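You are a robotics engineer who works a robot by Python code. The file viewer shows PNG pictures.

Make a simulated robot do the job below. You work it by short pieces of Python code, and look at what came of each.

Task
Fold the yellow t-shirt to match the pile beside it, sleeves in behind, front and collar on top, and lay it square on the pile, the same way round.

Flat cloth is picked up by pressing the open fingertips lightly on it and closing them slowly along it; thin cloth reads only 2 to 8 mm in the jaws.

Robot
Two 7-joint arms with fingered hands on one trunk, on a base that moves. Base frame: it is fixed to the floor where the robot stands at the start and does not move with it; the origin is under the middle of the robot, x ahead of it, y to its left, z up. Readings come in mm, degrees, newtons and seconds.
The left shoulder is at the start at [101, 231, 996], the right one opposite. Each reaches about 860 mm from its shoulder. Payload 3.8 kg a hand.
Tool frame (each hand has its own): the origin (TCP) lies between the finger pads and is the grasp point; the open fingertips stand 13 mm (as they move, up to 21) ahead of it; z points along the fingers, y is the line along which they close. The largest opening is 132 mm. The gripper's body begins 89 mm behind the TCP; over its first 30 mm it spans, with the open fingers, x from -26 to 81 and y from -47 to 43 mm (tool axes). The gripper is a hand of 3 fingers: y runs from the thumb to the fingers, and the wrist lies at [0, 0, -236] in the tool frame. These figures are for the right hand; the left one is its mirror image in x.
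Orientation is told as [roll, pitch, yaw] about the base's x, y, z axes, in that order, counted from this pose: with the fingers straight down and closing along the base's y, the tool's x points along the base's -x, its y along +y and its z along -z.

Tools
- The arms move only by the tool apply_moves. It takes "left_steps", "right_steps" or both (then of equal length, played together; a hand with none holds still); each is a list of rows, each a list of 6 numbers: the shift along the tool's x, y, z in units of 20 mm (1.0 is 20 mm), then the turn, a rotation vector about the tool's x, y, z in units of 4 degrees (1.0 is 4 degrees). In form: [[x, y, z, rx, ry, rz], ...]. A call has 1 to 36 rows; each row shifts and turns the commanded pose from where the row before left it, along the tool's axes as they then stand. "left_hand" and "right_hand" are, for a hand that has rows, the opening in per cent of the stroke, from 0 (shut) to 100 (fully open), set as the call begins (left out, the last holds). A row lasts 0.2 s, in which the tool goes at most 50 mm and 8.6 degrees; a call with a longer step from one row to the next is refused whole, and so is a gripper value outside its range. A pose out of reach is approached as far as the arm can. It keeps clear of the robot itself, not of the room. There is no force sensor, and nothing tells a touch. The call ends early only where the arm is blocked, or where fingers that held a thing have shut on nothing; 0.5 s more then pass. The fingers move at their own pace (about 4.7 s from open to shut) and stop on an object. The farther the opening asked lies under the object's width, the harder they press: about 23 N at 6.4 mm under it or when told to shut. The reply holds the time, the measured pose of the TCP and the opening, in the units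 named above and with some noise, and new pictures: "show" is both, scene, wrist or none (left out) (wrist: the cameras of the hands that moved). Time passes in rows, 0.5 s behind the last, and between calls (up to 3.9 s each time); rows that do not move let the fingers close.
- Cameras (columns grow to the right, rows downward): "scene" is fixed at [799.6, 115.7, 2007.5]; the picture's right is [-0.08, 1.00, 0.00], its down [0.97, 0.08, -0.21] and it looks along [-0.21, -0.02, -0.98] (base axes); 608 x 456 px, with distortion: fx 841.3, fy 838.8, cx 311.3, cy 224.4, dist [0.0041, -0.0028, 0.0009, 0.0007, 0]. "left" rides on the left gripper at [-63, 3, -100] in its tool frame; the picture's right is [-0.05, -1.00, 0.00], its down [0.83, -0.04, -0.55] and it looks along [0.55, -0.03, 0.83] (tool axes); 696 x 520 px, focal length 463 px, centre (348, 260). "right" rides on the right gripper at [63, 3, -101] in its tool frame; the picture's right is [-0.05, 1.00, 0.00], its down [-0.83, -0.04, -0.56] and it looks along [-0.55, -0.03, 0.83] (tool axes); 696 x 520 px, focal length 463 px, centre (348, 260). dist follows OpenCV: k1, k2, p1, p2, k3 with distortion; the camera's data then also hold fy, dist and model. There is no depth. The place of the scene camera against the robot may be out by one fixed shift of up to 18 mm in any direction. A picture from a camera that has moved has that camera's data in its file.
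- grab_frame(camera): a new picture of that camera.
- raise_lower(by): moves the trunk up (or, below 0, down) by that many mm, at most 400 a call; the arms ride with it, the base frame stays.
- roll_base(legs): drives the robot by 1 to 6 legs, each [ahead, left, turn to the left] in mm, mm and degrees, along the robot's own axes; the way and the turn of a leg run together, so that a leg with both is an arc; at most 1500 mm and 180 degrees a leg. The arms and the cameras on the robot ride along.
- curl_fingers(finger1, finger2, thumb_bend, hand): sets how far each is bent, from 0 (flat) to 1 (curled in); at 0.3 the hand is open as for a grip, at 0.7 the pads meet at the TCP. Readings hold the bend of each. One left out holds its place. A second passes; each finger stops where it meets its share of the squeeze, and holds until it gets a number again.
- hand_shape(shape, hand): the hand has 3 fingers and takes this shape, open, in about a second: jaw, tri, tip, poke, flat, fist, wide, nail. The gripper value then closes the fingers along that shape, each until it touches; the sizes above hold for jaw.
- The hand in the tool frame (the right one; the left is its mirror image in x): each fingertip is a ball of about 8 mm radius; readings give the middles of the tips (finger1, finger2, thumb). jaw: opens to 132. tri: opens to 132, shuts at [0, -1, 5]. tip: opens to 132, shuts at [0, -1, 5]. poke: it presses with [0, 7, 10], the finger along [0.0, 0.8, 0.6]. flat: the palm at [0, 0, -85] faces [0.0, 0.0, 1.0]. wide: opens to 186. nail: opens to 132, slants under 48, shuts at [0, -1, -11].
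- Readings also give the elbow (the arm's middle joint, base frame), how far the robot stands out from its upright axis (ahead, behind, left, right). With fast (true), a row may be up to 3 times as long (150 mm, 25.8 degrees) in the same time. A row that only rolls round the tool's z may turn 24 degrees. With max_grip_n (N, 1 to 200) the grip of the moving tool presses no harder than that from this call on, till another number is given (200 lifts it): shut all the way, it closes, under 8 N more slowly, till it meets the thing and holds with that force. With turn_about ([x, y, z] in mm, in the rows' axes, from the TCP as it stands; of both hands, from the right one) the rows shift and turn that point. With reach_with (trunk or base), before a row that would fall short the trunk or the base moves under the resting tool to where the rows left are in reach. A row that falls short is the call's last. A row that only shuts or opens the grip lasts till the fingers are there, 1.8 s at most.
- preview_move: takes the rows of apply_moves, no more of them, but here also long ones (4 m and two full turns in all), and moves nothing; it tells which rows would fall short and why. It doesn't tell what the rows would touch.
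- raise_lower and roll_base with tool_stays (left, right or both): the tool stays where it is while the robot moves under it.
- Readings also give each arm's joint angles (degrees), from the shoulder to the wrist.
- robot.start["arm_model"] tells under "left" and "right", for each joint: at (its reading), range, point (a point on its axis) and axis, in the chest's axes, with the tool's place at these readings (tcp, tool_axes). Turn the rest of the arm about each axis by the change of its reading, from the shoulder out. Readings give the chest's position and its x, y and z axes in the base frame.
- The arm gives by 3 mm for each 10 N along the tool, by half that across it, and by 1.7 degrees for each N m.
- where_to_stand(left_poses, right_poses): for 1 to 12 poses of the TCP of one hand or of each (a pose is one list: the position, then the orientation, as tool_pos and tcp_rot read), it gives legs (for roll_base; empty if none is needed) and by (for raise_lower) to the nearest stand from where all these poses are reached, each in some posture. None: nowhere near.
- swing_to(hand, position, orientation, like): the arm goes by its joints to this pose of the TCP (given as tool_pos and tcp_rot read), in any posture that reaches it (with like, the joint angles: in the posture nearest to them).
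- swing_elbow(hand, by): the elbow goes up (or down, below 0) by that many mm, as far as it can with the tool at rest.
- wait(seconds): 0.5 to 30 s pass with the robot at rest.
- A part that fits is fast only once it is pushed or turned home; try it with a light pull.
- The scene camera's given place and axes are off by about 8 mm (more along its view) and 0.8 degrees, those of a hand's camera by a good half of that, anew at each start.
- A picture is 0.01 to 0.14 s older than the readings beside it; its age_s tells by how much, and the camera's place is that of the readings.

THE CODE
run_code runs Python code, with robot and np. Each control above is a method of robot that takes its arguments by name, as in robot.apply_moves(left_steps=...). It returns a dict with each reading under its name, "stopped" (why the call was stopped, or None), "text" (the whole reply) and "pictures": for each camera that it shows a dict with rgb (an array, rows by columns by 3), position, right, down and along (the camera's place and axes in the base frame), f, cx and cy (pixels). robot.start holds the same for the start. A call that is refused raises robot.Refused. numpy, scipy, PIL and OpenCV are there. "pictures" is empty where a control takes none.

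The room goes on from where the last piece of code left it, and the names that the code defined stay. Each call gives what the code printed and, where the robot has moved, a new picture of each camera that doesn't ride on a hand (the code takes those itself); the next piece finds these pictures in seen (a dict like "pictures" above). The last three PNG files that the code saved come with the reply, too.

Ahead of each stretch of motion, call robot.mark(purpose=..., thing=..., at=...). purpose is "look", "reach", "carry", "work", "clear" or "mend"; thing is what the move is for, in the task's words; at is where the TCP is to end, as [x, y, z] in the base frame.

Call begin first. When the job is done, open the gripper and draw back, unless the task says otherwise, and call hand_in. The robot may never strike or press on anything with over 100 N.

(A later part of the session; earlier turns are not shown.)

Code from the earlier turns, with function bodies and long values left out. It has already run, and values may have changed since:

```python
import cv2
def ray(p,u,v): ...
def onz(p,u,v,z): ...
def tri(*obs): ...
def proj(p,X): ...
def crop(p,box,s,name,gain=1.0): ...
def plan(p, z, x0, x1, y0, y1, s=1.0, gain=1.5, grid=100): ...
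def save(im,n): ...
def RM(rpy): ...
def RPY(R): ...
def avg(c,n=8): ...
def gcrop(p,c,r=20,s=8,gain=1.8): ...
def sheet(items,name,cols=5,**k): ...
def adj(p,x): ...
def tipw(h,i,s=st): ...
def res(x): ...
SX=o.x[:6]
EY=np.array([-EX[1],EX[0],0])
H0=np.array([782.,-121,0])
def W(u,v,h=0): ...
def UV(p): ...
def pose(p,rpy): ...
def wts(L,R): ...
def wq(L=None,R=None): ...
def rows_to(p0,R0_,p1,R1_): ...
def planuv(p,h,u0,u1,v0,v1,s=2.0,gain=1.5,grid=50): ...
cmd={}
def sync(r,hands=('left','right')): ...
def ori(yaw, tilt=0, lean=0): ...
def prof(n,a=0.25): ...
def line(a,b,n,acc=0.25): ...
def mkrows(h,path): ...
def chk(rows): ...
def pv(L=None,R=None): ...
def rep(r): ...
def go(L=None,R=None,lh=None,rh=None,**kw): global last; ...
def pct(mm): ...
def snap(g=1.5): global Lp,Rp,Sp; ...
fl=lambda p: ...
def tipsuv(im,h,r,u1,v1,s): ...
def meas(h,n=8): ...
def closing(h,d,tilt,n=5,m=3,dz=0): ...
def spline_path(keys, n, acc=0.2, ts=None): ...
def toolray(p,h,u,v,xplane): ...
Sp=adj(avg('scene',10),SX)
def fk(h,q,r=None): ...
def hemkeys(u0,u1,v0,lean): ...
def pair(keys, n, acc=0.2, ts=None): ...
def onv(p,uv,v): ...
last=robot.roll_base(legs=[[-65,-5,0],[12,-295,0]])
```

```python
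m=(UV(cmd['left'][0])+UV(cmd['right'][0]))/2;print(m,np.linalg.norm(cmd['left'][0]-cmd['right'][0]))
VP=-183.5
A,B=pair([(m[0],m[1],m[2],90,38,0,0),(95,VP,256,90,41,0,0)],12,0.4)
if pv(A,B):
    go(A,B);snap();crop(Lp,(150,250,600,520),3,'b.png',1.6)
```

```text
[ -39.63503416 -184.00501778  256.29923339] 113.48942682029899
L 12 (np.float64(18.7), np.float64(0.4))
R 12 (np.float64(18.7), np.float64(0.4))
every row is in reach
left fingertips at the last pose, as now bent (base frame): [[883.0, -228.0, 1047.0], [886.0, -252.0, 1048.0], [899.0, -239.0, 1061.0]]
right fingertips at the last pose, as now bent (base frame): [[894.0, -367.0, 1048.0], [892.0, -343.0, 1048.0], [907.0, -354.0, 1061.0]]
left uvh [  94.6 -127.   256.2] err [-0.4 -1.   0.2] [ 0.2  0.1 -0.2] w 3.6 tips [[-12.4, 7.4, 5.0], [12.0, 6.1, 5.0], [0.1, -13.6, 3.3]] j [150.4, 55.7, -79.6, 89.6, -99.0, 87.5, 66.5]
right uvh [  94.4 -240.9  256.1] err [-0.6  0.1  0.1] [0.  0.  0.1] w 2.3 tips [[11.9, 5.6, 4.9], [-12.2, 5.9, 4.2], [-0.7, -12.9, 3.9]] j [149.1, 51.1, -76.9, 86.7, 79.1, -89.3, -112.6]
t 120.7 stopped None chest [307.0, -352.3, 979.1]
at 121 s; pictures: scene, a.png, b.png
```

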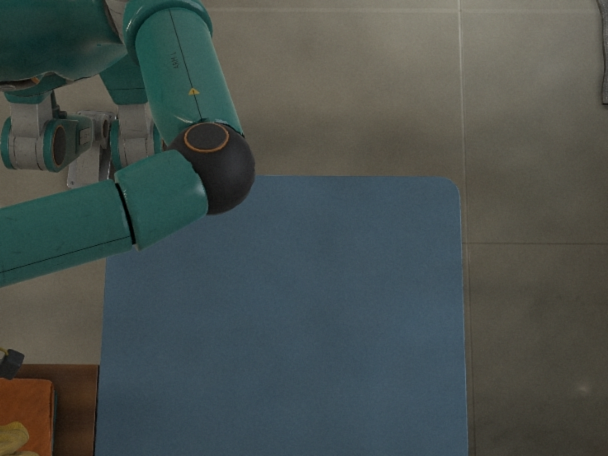

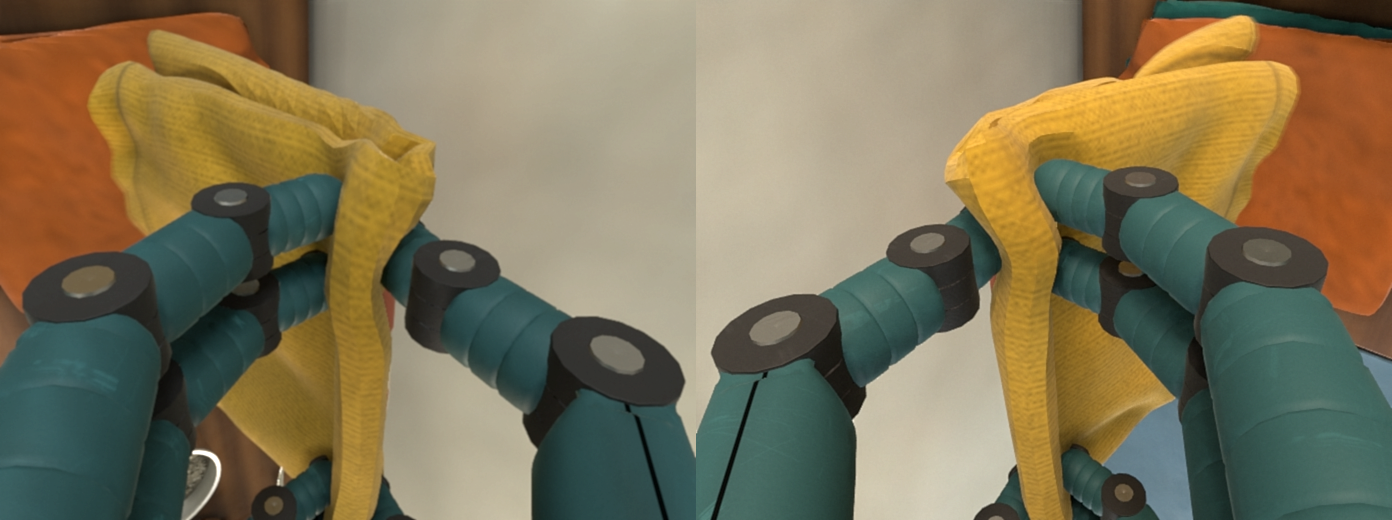

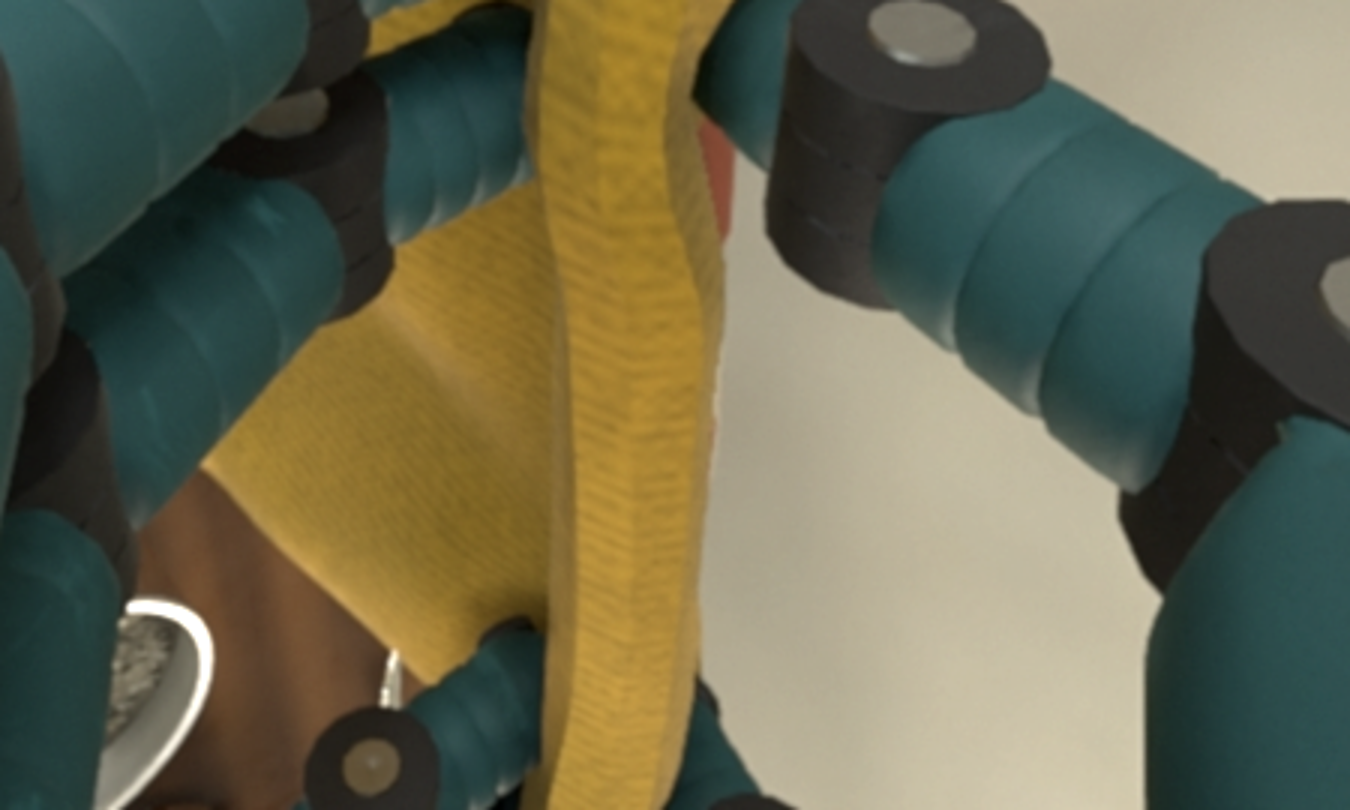

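```python
A,B=pair([(95,VP,256,90,41,0,0),(185,VP,252,90,43,0,0),(226,VP,232,90,45,0,0),(232,VP,200,90,45,0,0)],14,0.35,ts=[0,.5,.8,1])
if pv(A,B):
    go(A,B);snap()
```

```text
L 14 (np.float64(18.8), np.float64(0.9))
R 14 (np.float64(18.8), np.float64(0.9))
every row is in reach
left fingertips at the last pose, as now bent (base frame): [[1020.0, -218.0, 991.0], [1023.0, -242.0, 992.0], [1035.0, -229.0, 1007.0]]
right fingertips at the last pose, as now bent (base frame): [[1031.0, -357.0, 992.0], [1029.0, -333.0, 992.0], [1043.0, -344.0, 1006.0]]
left uvh [ 231.7 -128.1  200.9] err [-0.3 -2.1  0.9] [ 0.1  0.1 -0.1] w 3.6 tips [[-11.6, 7.0, 3.9], [12.0, 6.1, 5.0], [0.1, -13.6, 3.3]] j [141.1, 43.7, -82.1, 61.7, -107.5, 72.1, 52.4]
right uvh [ 231.9 -240.1  200.8] err [-0.1  0.9  0.8] [-0.   0.3  0.2] w 2.3 tips [[11.9, 5.6, 4.9], [-12.2, 5.9, 4.2], [-0.7, -12.9, 3.9]] j [140.9, 39.1, -80.3, 57.6, 71.3, -73.0, -128.0]
t 124.3 stopped None chest [307.1, -352.3, 978.9]
at 125 s; pictures: scene, a.png
```

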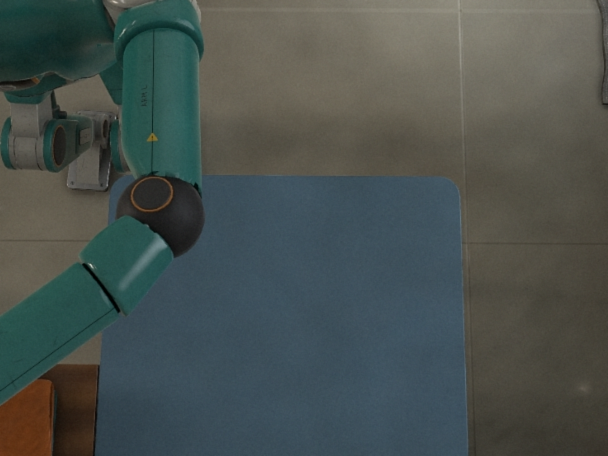

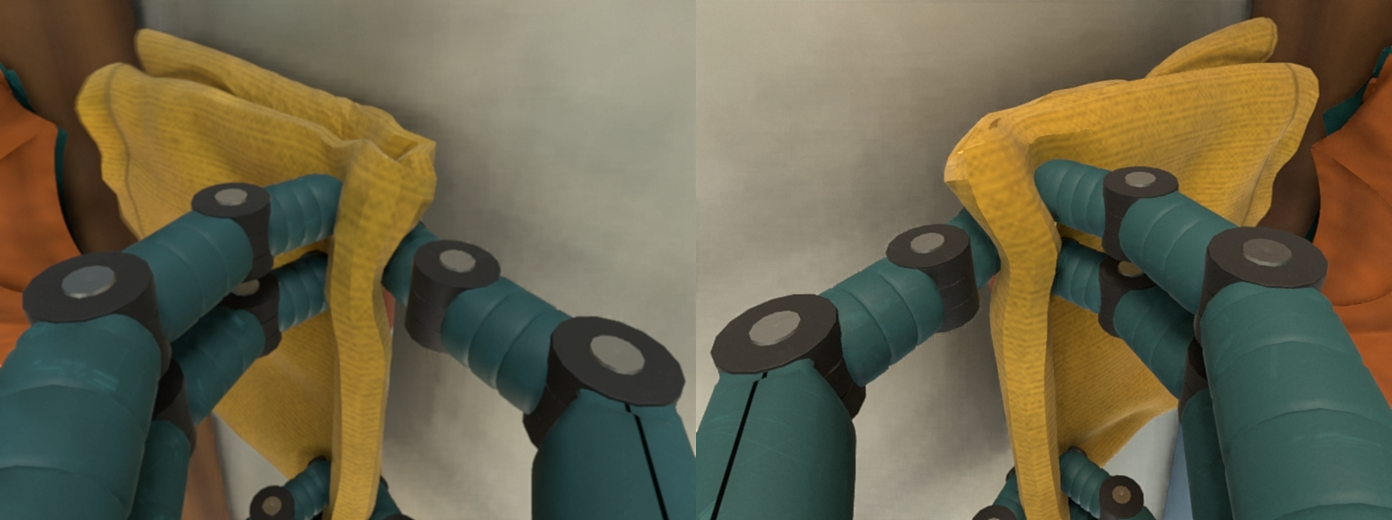

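```python
A,B=pair([(232,VP,200,90,45,0,0),(198,VP,164,90,46,0,0),(150,VP,146,90,48,0,0)],10,0.25)
if pv(A,B):
    go(A,B);snap()
```

```text
L 10 (np.float64(14.0), np.float64(0.6))
R 10 (np.float64(14.0), np.float64(0.6))
every row is in reach
left fingertips at the last pose, as now bent (base frame): [[938.0, -224.0, 938.0], [941.0, -248.0, 938.0], [953.0, -235.0, 953.0]]
right fingertips at the last pose, as now bent (base frame): [[950.0, -362.0, 938.0], [948.0, -339.0, 938.0], [961.0, -350.0, 953.0]]
left uvh [ 150.2 -127.9  146.7] err [ 0.2 -1.9  0.7] [ 0.2  0.1 -0.3] w 3.6 tips [[-11.6, 7.0, 3.9], [12.0, 6.1, 5.0], [0.1, -13.6, 3.3]] j [138.9, 55.1, -85.8, 94.9, -116.6, 74.4, 75.9]
right uvh [ 150.1 -240.3  146. ] err [ 0.1  0.7 -0. ] [ 0.1  0.3 -0.1] w 2.3 tips [[11.9, 5.6, 4.9], [-12.2, 5.9, 4.2], [-0.7, -12.9, 3.9]] j [137.8, 50.5, -83.2, 91.9, 62.3, -76.6, -103.6]
t 128.5 stopped None chest [307.0, -352.3, 979.6]
at 129 s; pictures: scene, a.png
```

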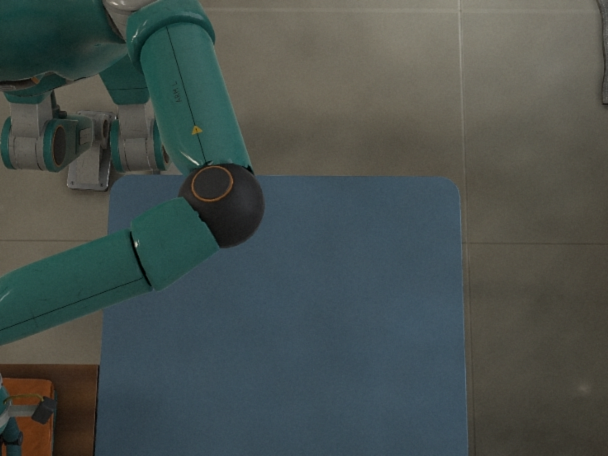

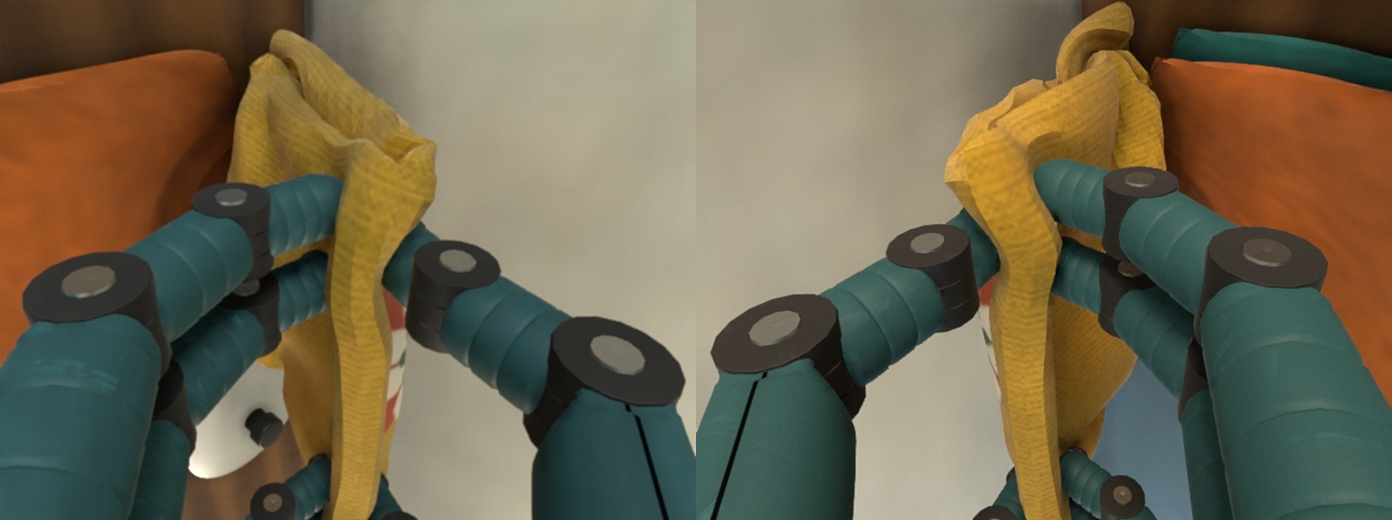

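```python
A,B=pair([(150,VP,146,90,48,0,0),(100,VP,112,90,52,0,0),(58,VP,76,90,56,0,0)],11,0.25)
if pv(A,B):
    go(A,B);snap()
    save(np.hstack([planuv(Lp,42,-20,300,-330,-50,2.0),planuv(Rp,42,-20,300,-330,-50,2.0),planuv(Sp,42,-20,300,-330,-50,2.0)]),'c.png')
```

```text
L 11 (np.float64(14.6), np.float64(1.0))
R 11 (np.float64(14.6), np.float64(1.0))
every row is in reach
left fingertips at the last pose, as now bent (base frame): [[847.0, -231.0, 867.0], [851.0, -254.0, 868.0], [860.0, -242.0, 885.0]]
right fingertips at the last pose, as now bent (base frame): [[859.0, -369.0, 868.0], [857.0, -345.0, 868.0], [868.0, -356.0, 884.0]]
left uvh [  58.  -126.7   77.1] err [ 0.  -0.7  1.1] [ 0.  -0.  -0.2] w 3.6 tips [[-12.0, 6.4, 4.4], [12.0, 6.1, 5.0], [0.1, -13.6, 3.3]] j [133.7, 58.8, -90.5, 123.6, -136.2, 83.9, 101.9]
right uvh [  57.4 -241.2   77. ] err [-0.6 -0.2  1. ] [-0.1 -0.  -0.2] w 2.5 tips [[11.9, 5.6, 4.9], [-12.2, 5.9, 4.2], [-0.5, -13.7, 4.1]] j [133.3, 53.6, -88.7, 120.5, 44.2, -86.5, -77.8]
t 131.2 stopped None chest [307.1, -352.2, 978.9]
at 131 s; pictures: scene, a.png, c.png
```

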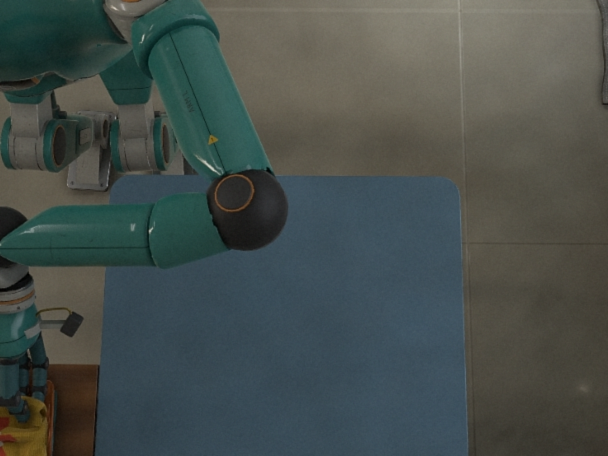

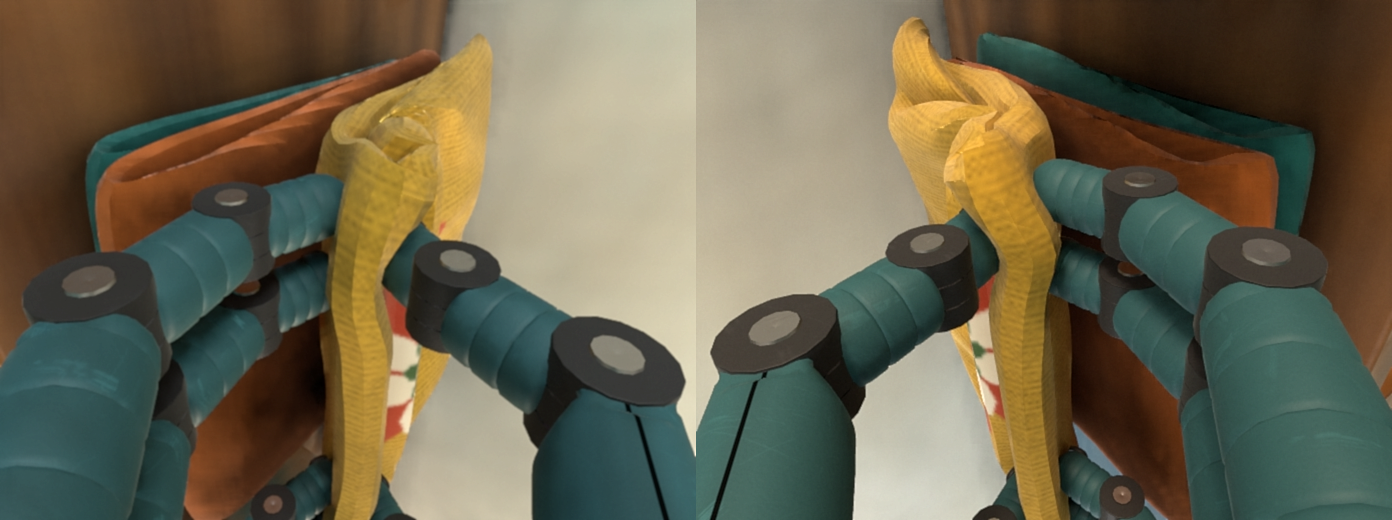

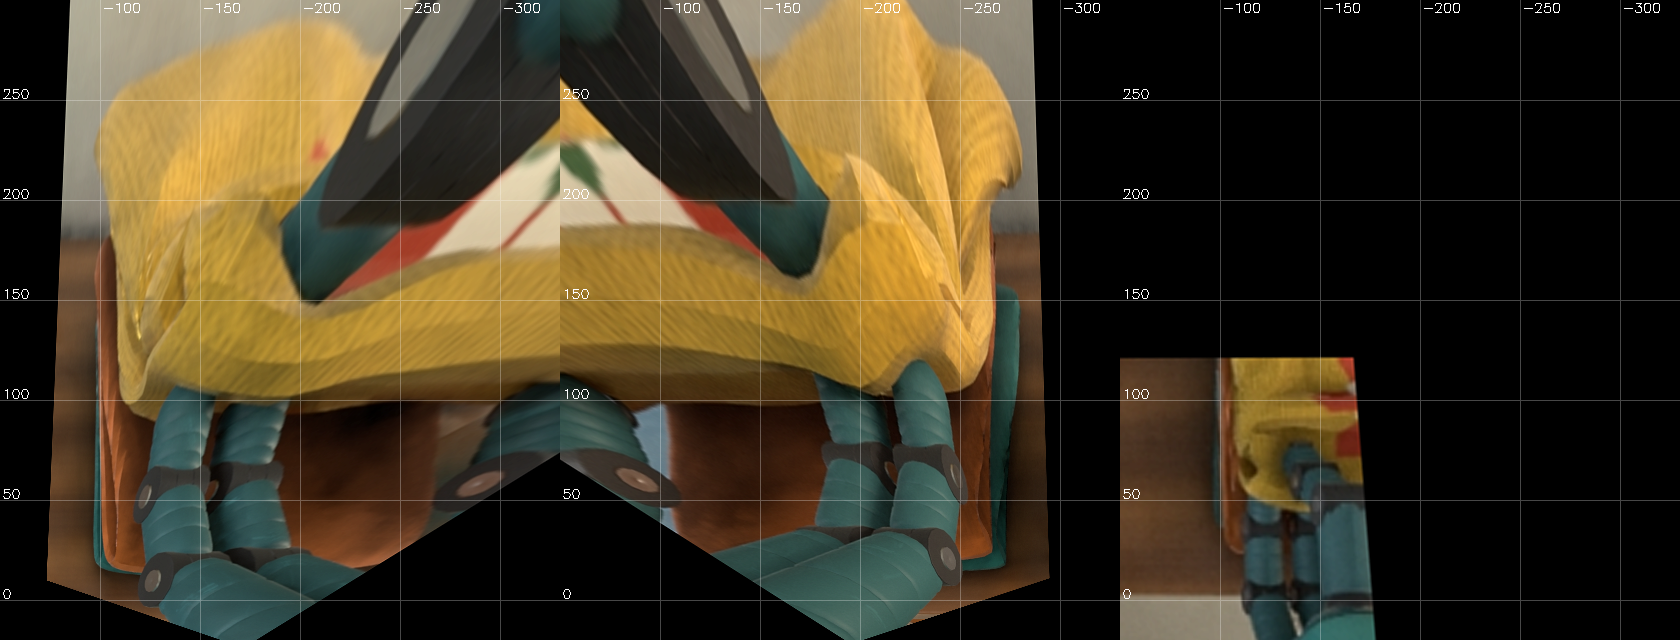

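```python
for v in(-95,-101,-107): print('Lsh',onv(Lp,(480,34),v))
for v in(-266,-272,-278): print('Rsh',onv(Rp,(218,18),v))
crop(Lp,(280,0,560,260),4,'b.png',1.6);crop(Rp,(150,0,430,260),4,'c.png',1.5);crop(Sp,(0,350,110,456),8,'a.png',1.9)
```

```text
Lsh [210. -95.  48.]
Lsh [ 256. -101.   32.]
Lsh [ 302. -107.   17.]
Rsh [ 378. -266.  -14.]
Rsh [ 313. -272.   10.]
Rsh [ 247. -278.   33.]
at 131 s; pictures: b.png, c.png, a.png
```

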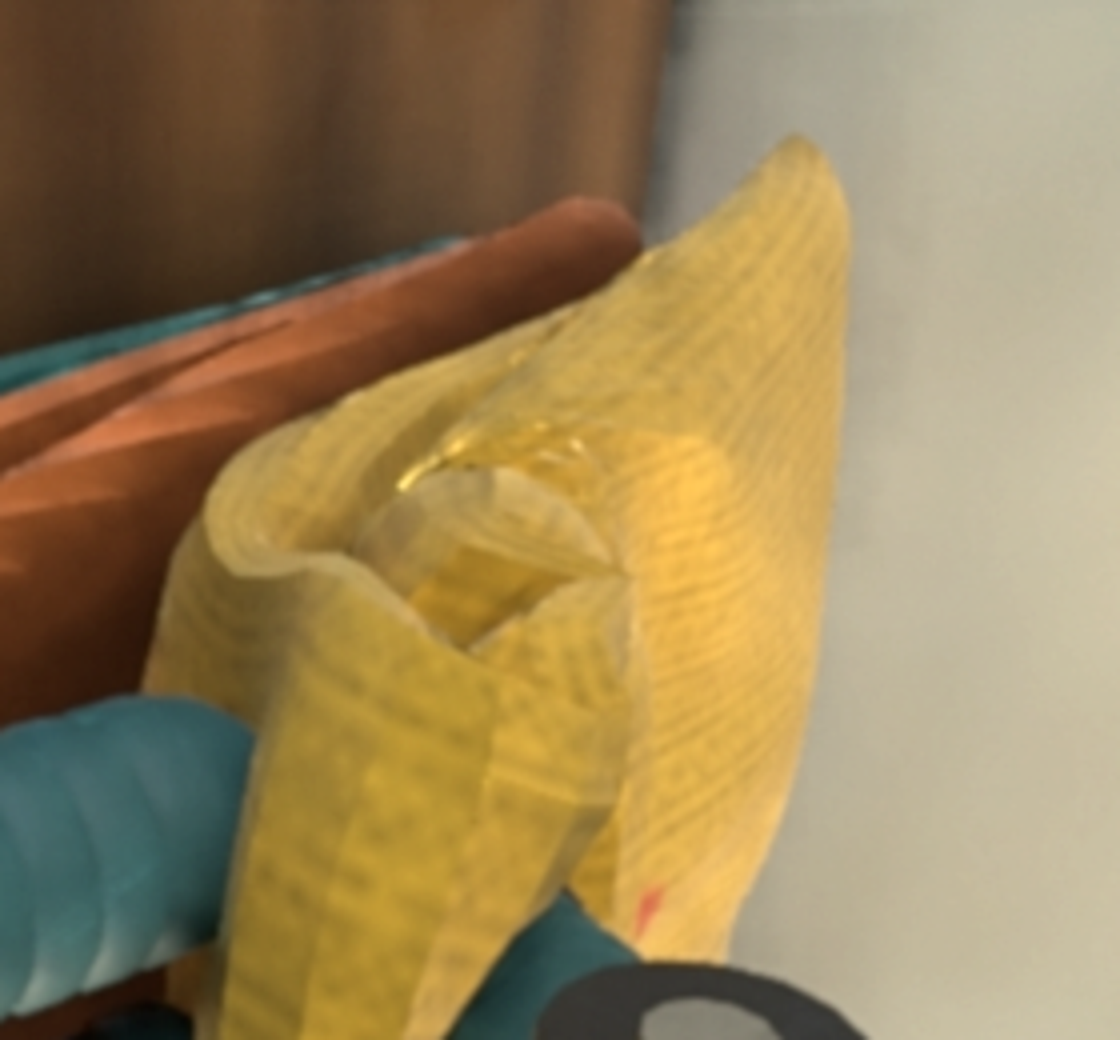

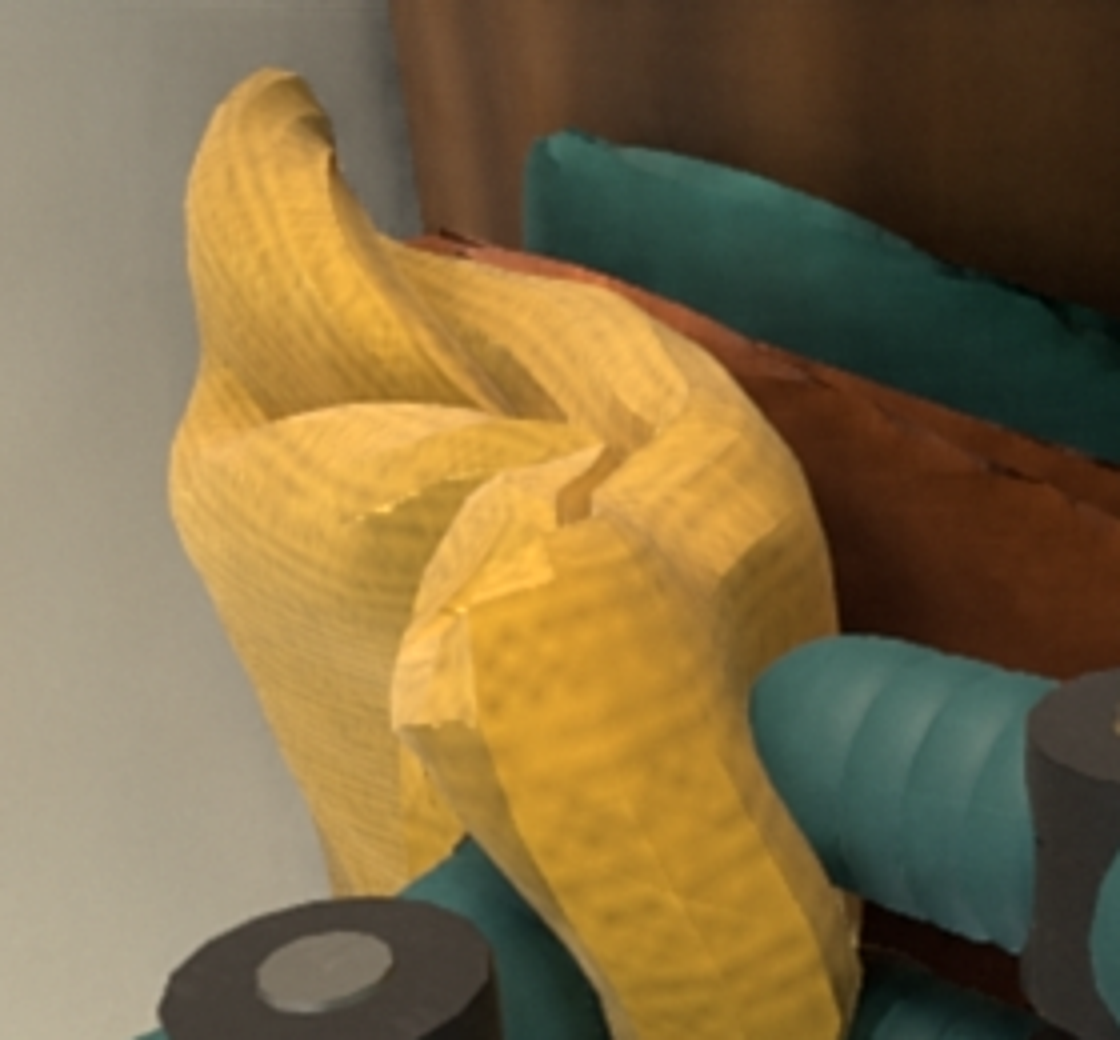

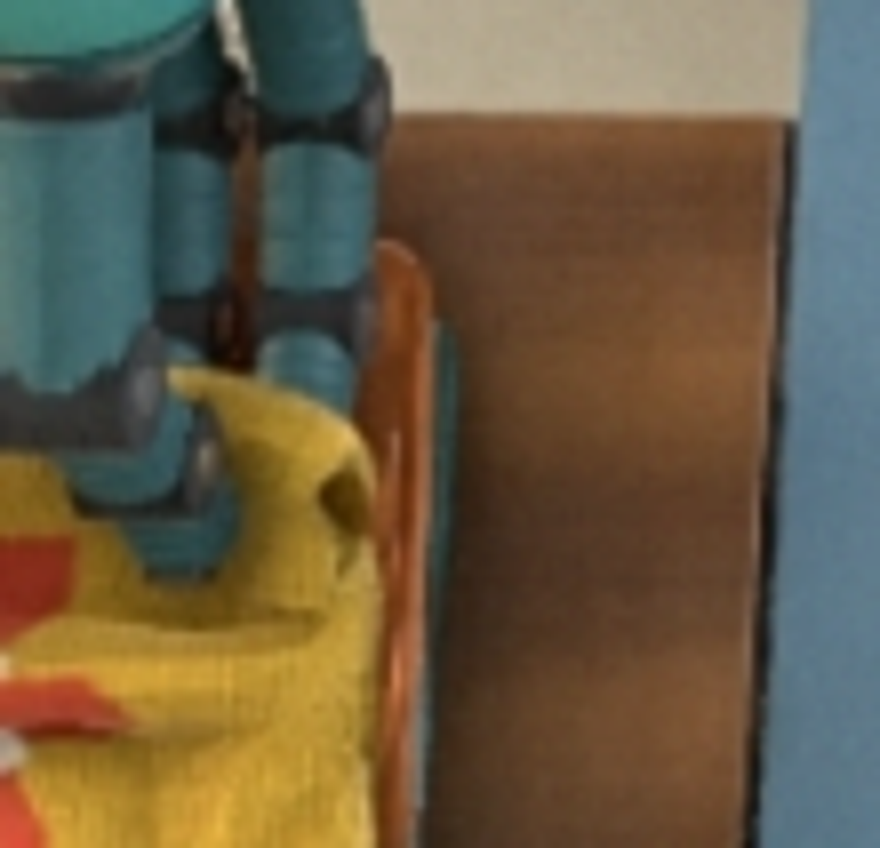

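```python
A,B=pair([(58,VP,76,90,56,0,0),(45,VP+0.5,66,90,56,0,0),(35,VP+1,59,90,55,0,0)],6,0.3)
if pv(A,B):
    go(A,B);snap()
    save(np.hstack([planuv(Lp,42,-20,300,-330,-50,2.0),planuv(Rp,42,-20,300,-330,-50,2.0),planuv(Sp,50,-20,300,-330,-50,2.0)]),'c.png')
    crop(Sp,(0,350,110,456),8,'b.png',1.9)
```

```text
L 6 (np.float64(7.2), np.float64(0.5))
R 6 (np.float64(7.2), np.float64(0.5))
every row is in reach
left fingertips at the last pose, as now bent (base frame): [[825.0, -231.0, 851.0], [827.0, -255.0, 851.0], [837.0, -242.0, 868.0]]
right fingertips at the last pose, as now bent (base frame): [[836.0, -370.0, 851.0], [834.0, -346.0, 851.0], [845.0, -357.0, 868.0]]
left uvh [  34.7 -125.9   60.4] err [-0.3 -0.9  1.4] [-0.1 -0.1 -0.1] w 3.6 tips [[-12.0, 6.4, 4.4], [12.0, 6.1, 5.0], [0.1, -13.6, 3.3]] j [132.1, 58.4, -90.5, 127.8, -137.2, 87.0, 105.2]
right uvh [  34.4 -239.6   59.8] err [-0.6  0.4  0.8] [-0.2 -0.2 -0.1] w 2.5 tips [[11.9, 5.6, 4.9], [-12.2, 5.9, 4.2], [-0.5, -13.7, 4.1]] j [132.0, 52.7, -89.2, 124.5, 43.2, -89.4, -74.2]
t 132.9 stopped None chest [307.0, -352.2, 978.9]
at 133 s; pictures: scene, a.png, c.png, b.png
```

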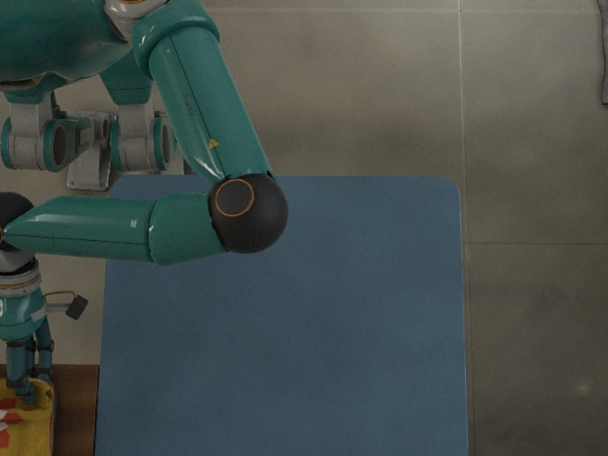

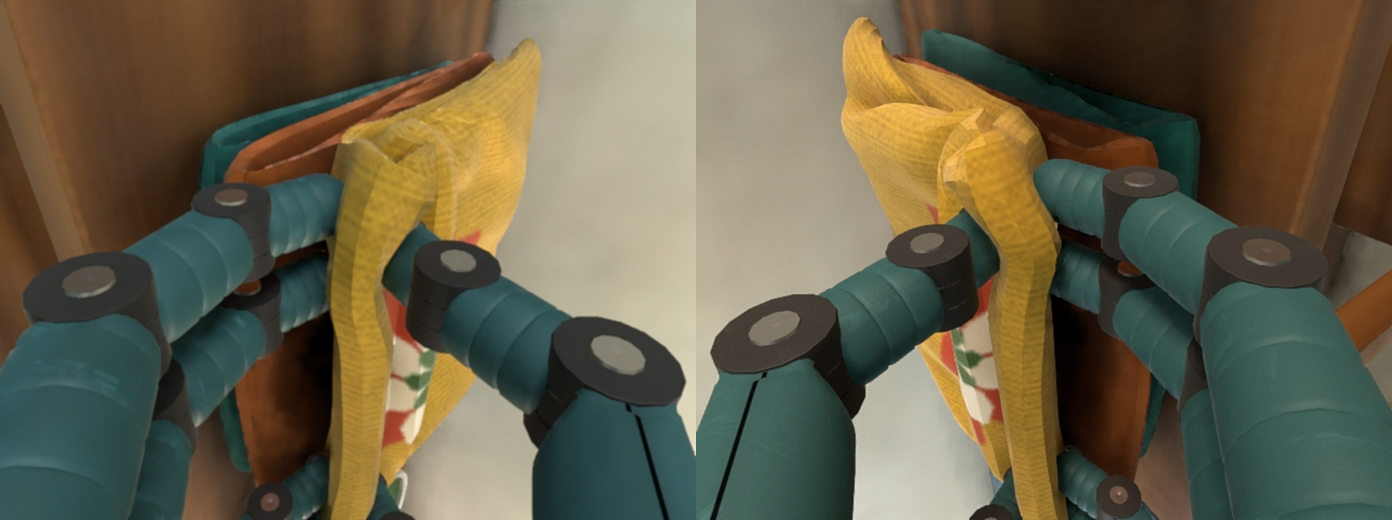

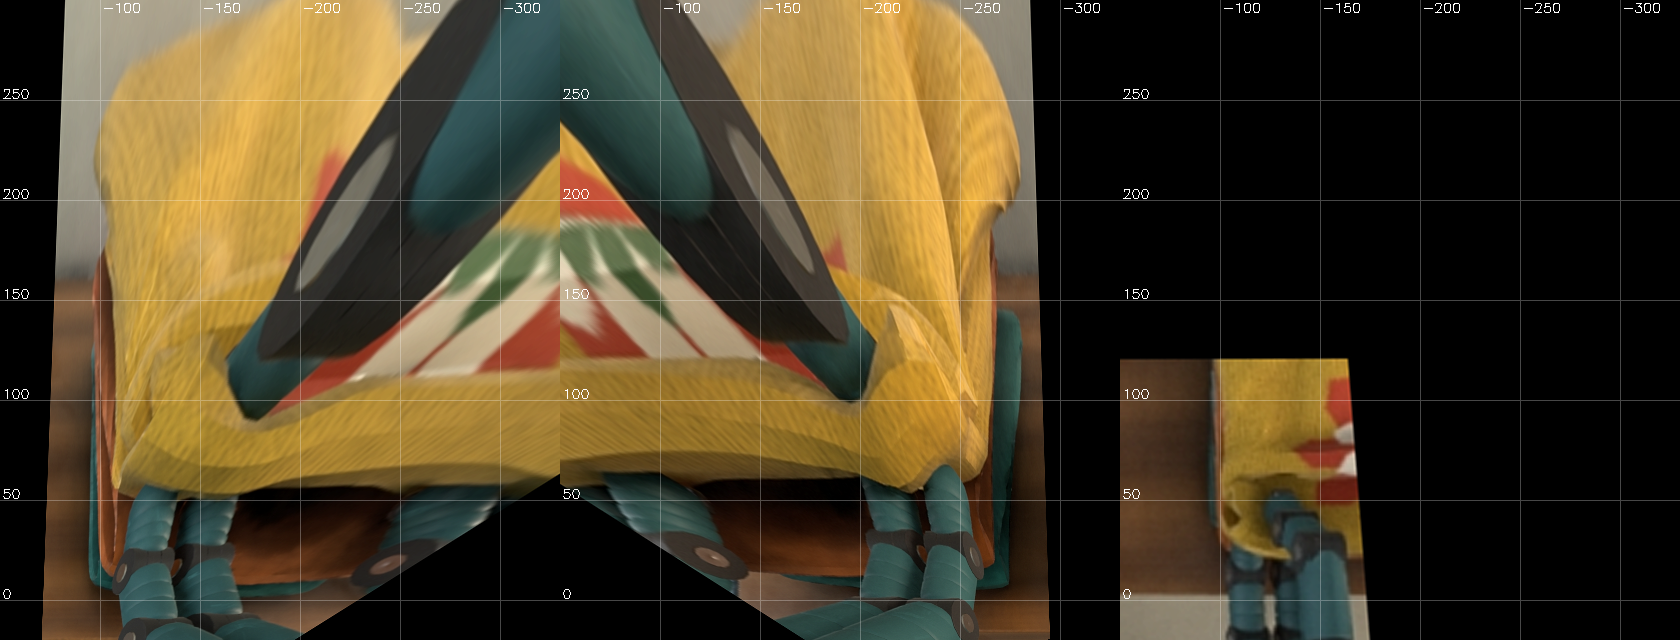

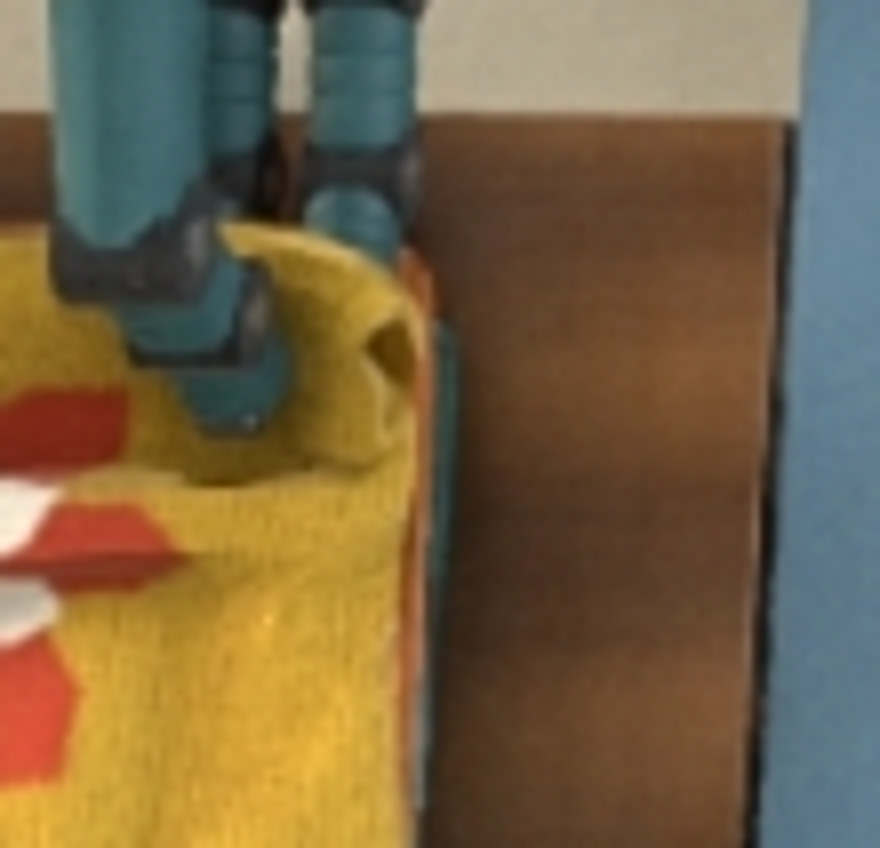

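```python
keys=[(35,VP+1,59,90,55,0,0),(34,VP+1,68,90,55,0,0),(14,VP+1,69,90,54,0,0),(-14,VP+1,76,90,50,0,0),(-30,VP+1,140,90,42,0,0),(-15,VP+1,235,90,30,0,0)]
A,B=pair(keys,22,0.1,ts=[0,.17,.34,.5,.72,1]);A=[cmd['left']]+A;B=[cmd['right']]+B
if pv(A,B):
    robot.mark(purpose='clear',thing='folded yellow t-shirt on the pile',at=fl(A[-1][0]))
    go(A,B,pct(34),pct(34));snap()
    save(np.hstack([planuv(Lp,50,-20,300,-330,-50,2.0),planuv(Rp,50,-20,300,-330,-50,2.0),planuv(Sp,50,-20,300,-330,-50,2.0)]),'c.png')
    crop(Sp,(0,350,110,456),8,'b.png',1.9)
```

```text
L 23 (np.float64(18.3), np.float64(2.3))
R 23 (np.float64(18.3), np.float64(2.3))
every row is in reach
left fingertips at the last pose, as now bent (base frame): [[772.0, -235.0, 1028.0], [774.0, -259.0, 1027.0], [790.0, -246.0, 1038.0]]
right fingertips at the last pose, as now bent (base frame): [[782.0, -374.0, 1027.0], [780.0, -350.0, 1027.0], [798.0, -361.0, 1038.0]]
left uvh [ -15.5 -125.5  235.8] err [-0.5 -0.5  0.8] [ 0.1  0.2 -0.1] w 33.4 tips [[-12.2, 24.9, 6.0], [11.2, 25.0, 5.9], [0.3, -26.2, 4.6]] j [151.4, 59.8, -73.8, 103.8, -85.5, 97.6, 77.2]
right uvh [ -15.3 -239.9  235.4] err [-0.3  0.1  0.4] [ 0.1 -0.1  0.3] w 35.0 tips [[12.4, 25.0, 5.4], [-11.8, 24.8, 5.3], [0.1, -26.5, 3.9]] j [149.9, 54.6, -71.1, 101.2, 92.4, -99.3, -101.1]
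t 138.6 stopped None chest [307.3, -352.2, 978.2]
at 139 s; pictures: scene, a.png, c.png, b.png
```

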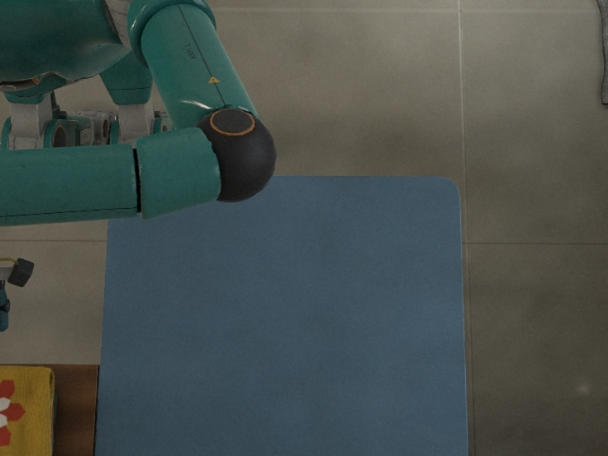

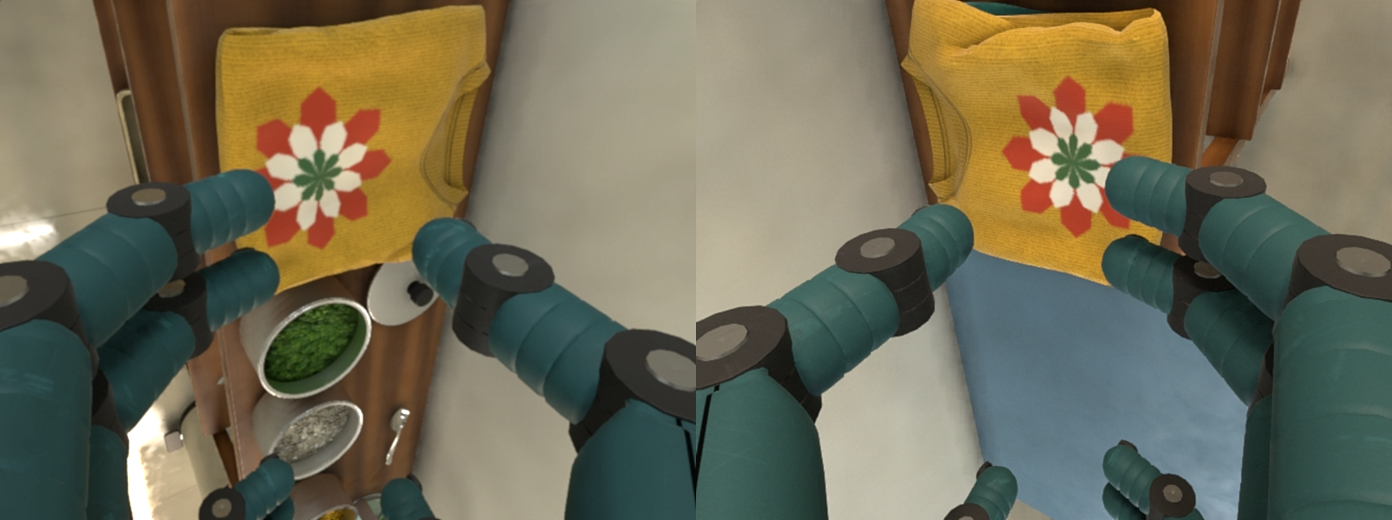

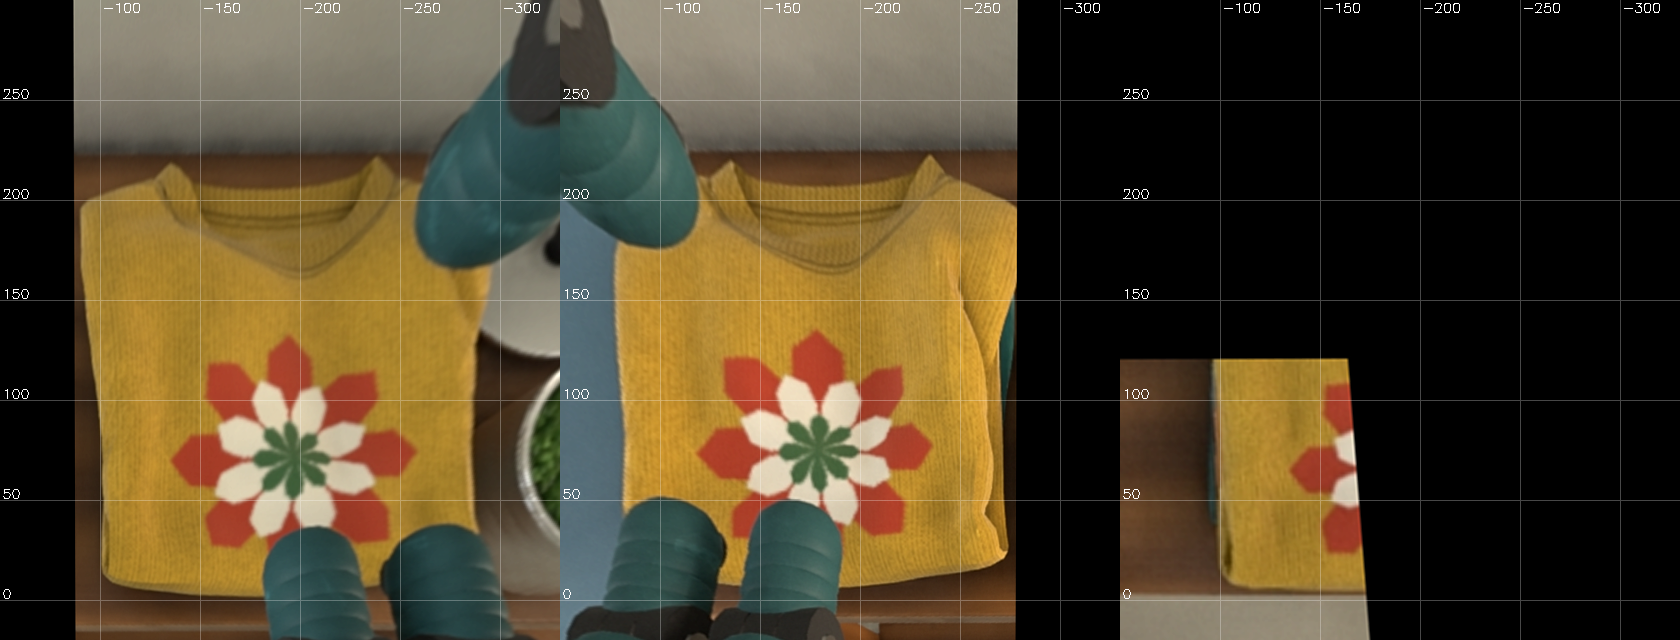

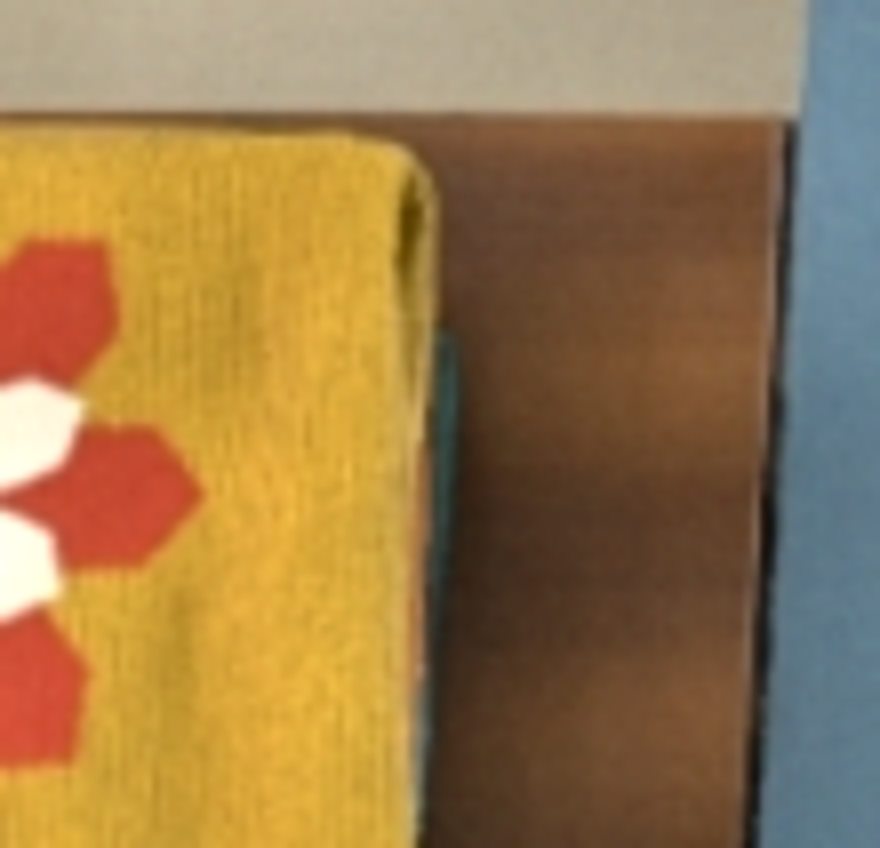

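```python
Lp=avg('left',8);Rp=avg('right',8);Sp=adj(avg('scene',8),SX)
pts=dict(tipL=[(Lp,491,70),(Rp,232,184)],tipR=[(Lp,469,192),(Rp,205,64)],centre=[(Lp,319,173),(Rp,378,158)],petalTop=[(Lp,391,160),(Rp,307,152)],petalL=[(Lp,319,86),(Rp,381,237)],petalR=[(Lp,321,250),(Rp,371,75)],neck=[(Lp,421,168),(Rp,276,149)],petalLS=[(Lp,319,86),(Sp,25,411.5)])
for n,obs in pts.items():
    X,e=tri(*obs);print(n,e,UV(X).round(1))
crop(Lp,(190,0,520,330),3.2,'a.png',1.5);crop(Rp,(180,0,510,330),3.2,'b.png',1.4)
# outline with the pile's earlier outline drawn on
pile=np.array([(22,-107),(100,-103),(190,-99),(203,-105),(208,-124),(220,-136),(208,-180),(228,-227),(213,-243),(208,-268),(120,-269),(30,-261),(21,-250),(19,-180)])
out=[]
for p,h in((Lp,55),(Rp,55),(Sp,45)):
    im=planuv(p,h,-20,260,-310,-60,2.2)
    cv2.polylines(im,[np.array([[(-60-v)*2.2,(260-u)*2.2] for u,v in pile],np.int32)],True,(255,0,255),1);out.append(im)
save(np.hstack(out),'c.png')
```

```text
tipL [0.2, 0.2] [ 220.5 -134.7   48.8]
tipR [0.3, 0.3] [ 218.7 -235.8   53.6]
centre [1.1, 1.1] [  65.8 -188.    62.9]
petalTop [0.5, 0.5] [ 120.3 -185.6   67.4]
petalL [0.8, 0.8] [  62.5 -130.6   67. ]
petalR [1.7, 1.7] [  63.2 -242.3   73.9]
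neck [0.2, 0.2] [ 137.8 -189.7   80. ]
petalLS [0.5, 0.5] [  64.9 -131.8   60.3]
at 139 s; pictures: a.png, b.png, c.png
```

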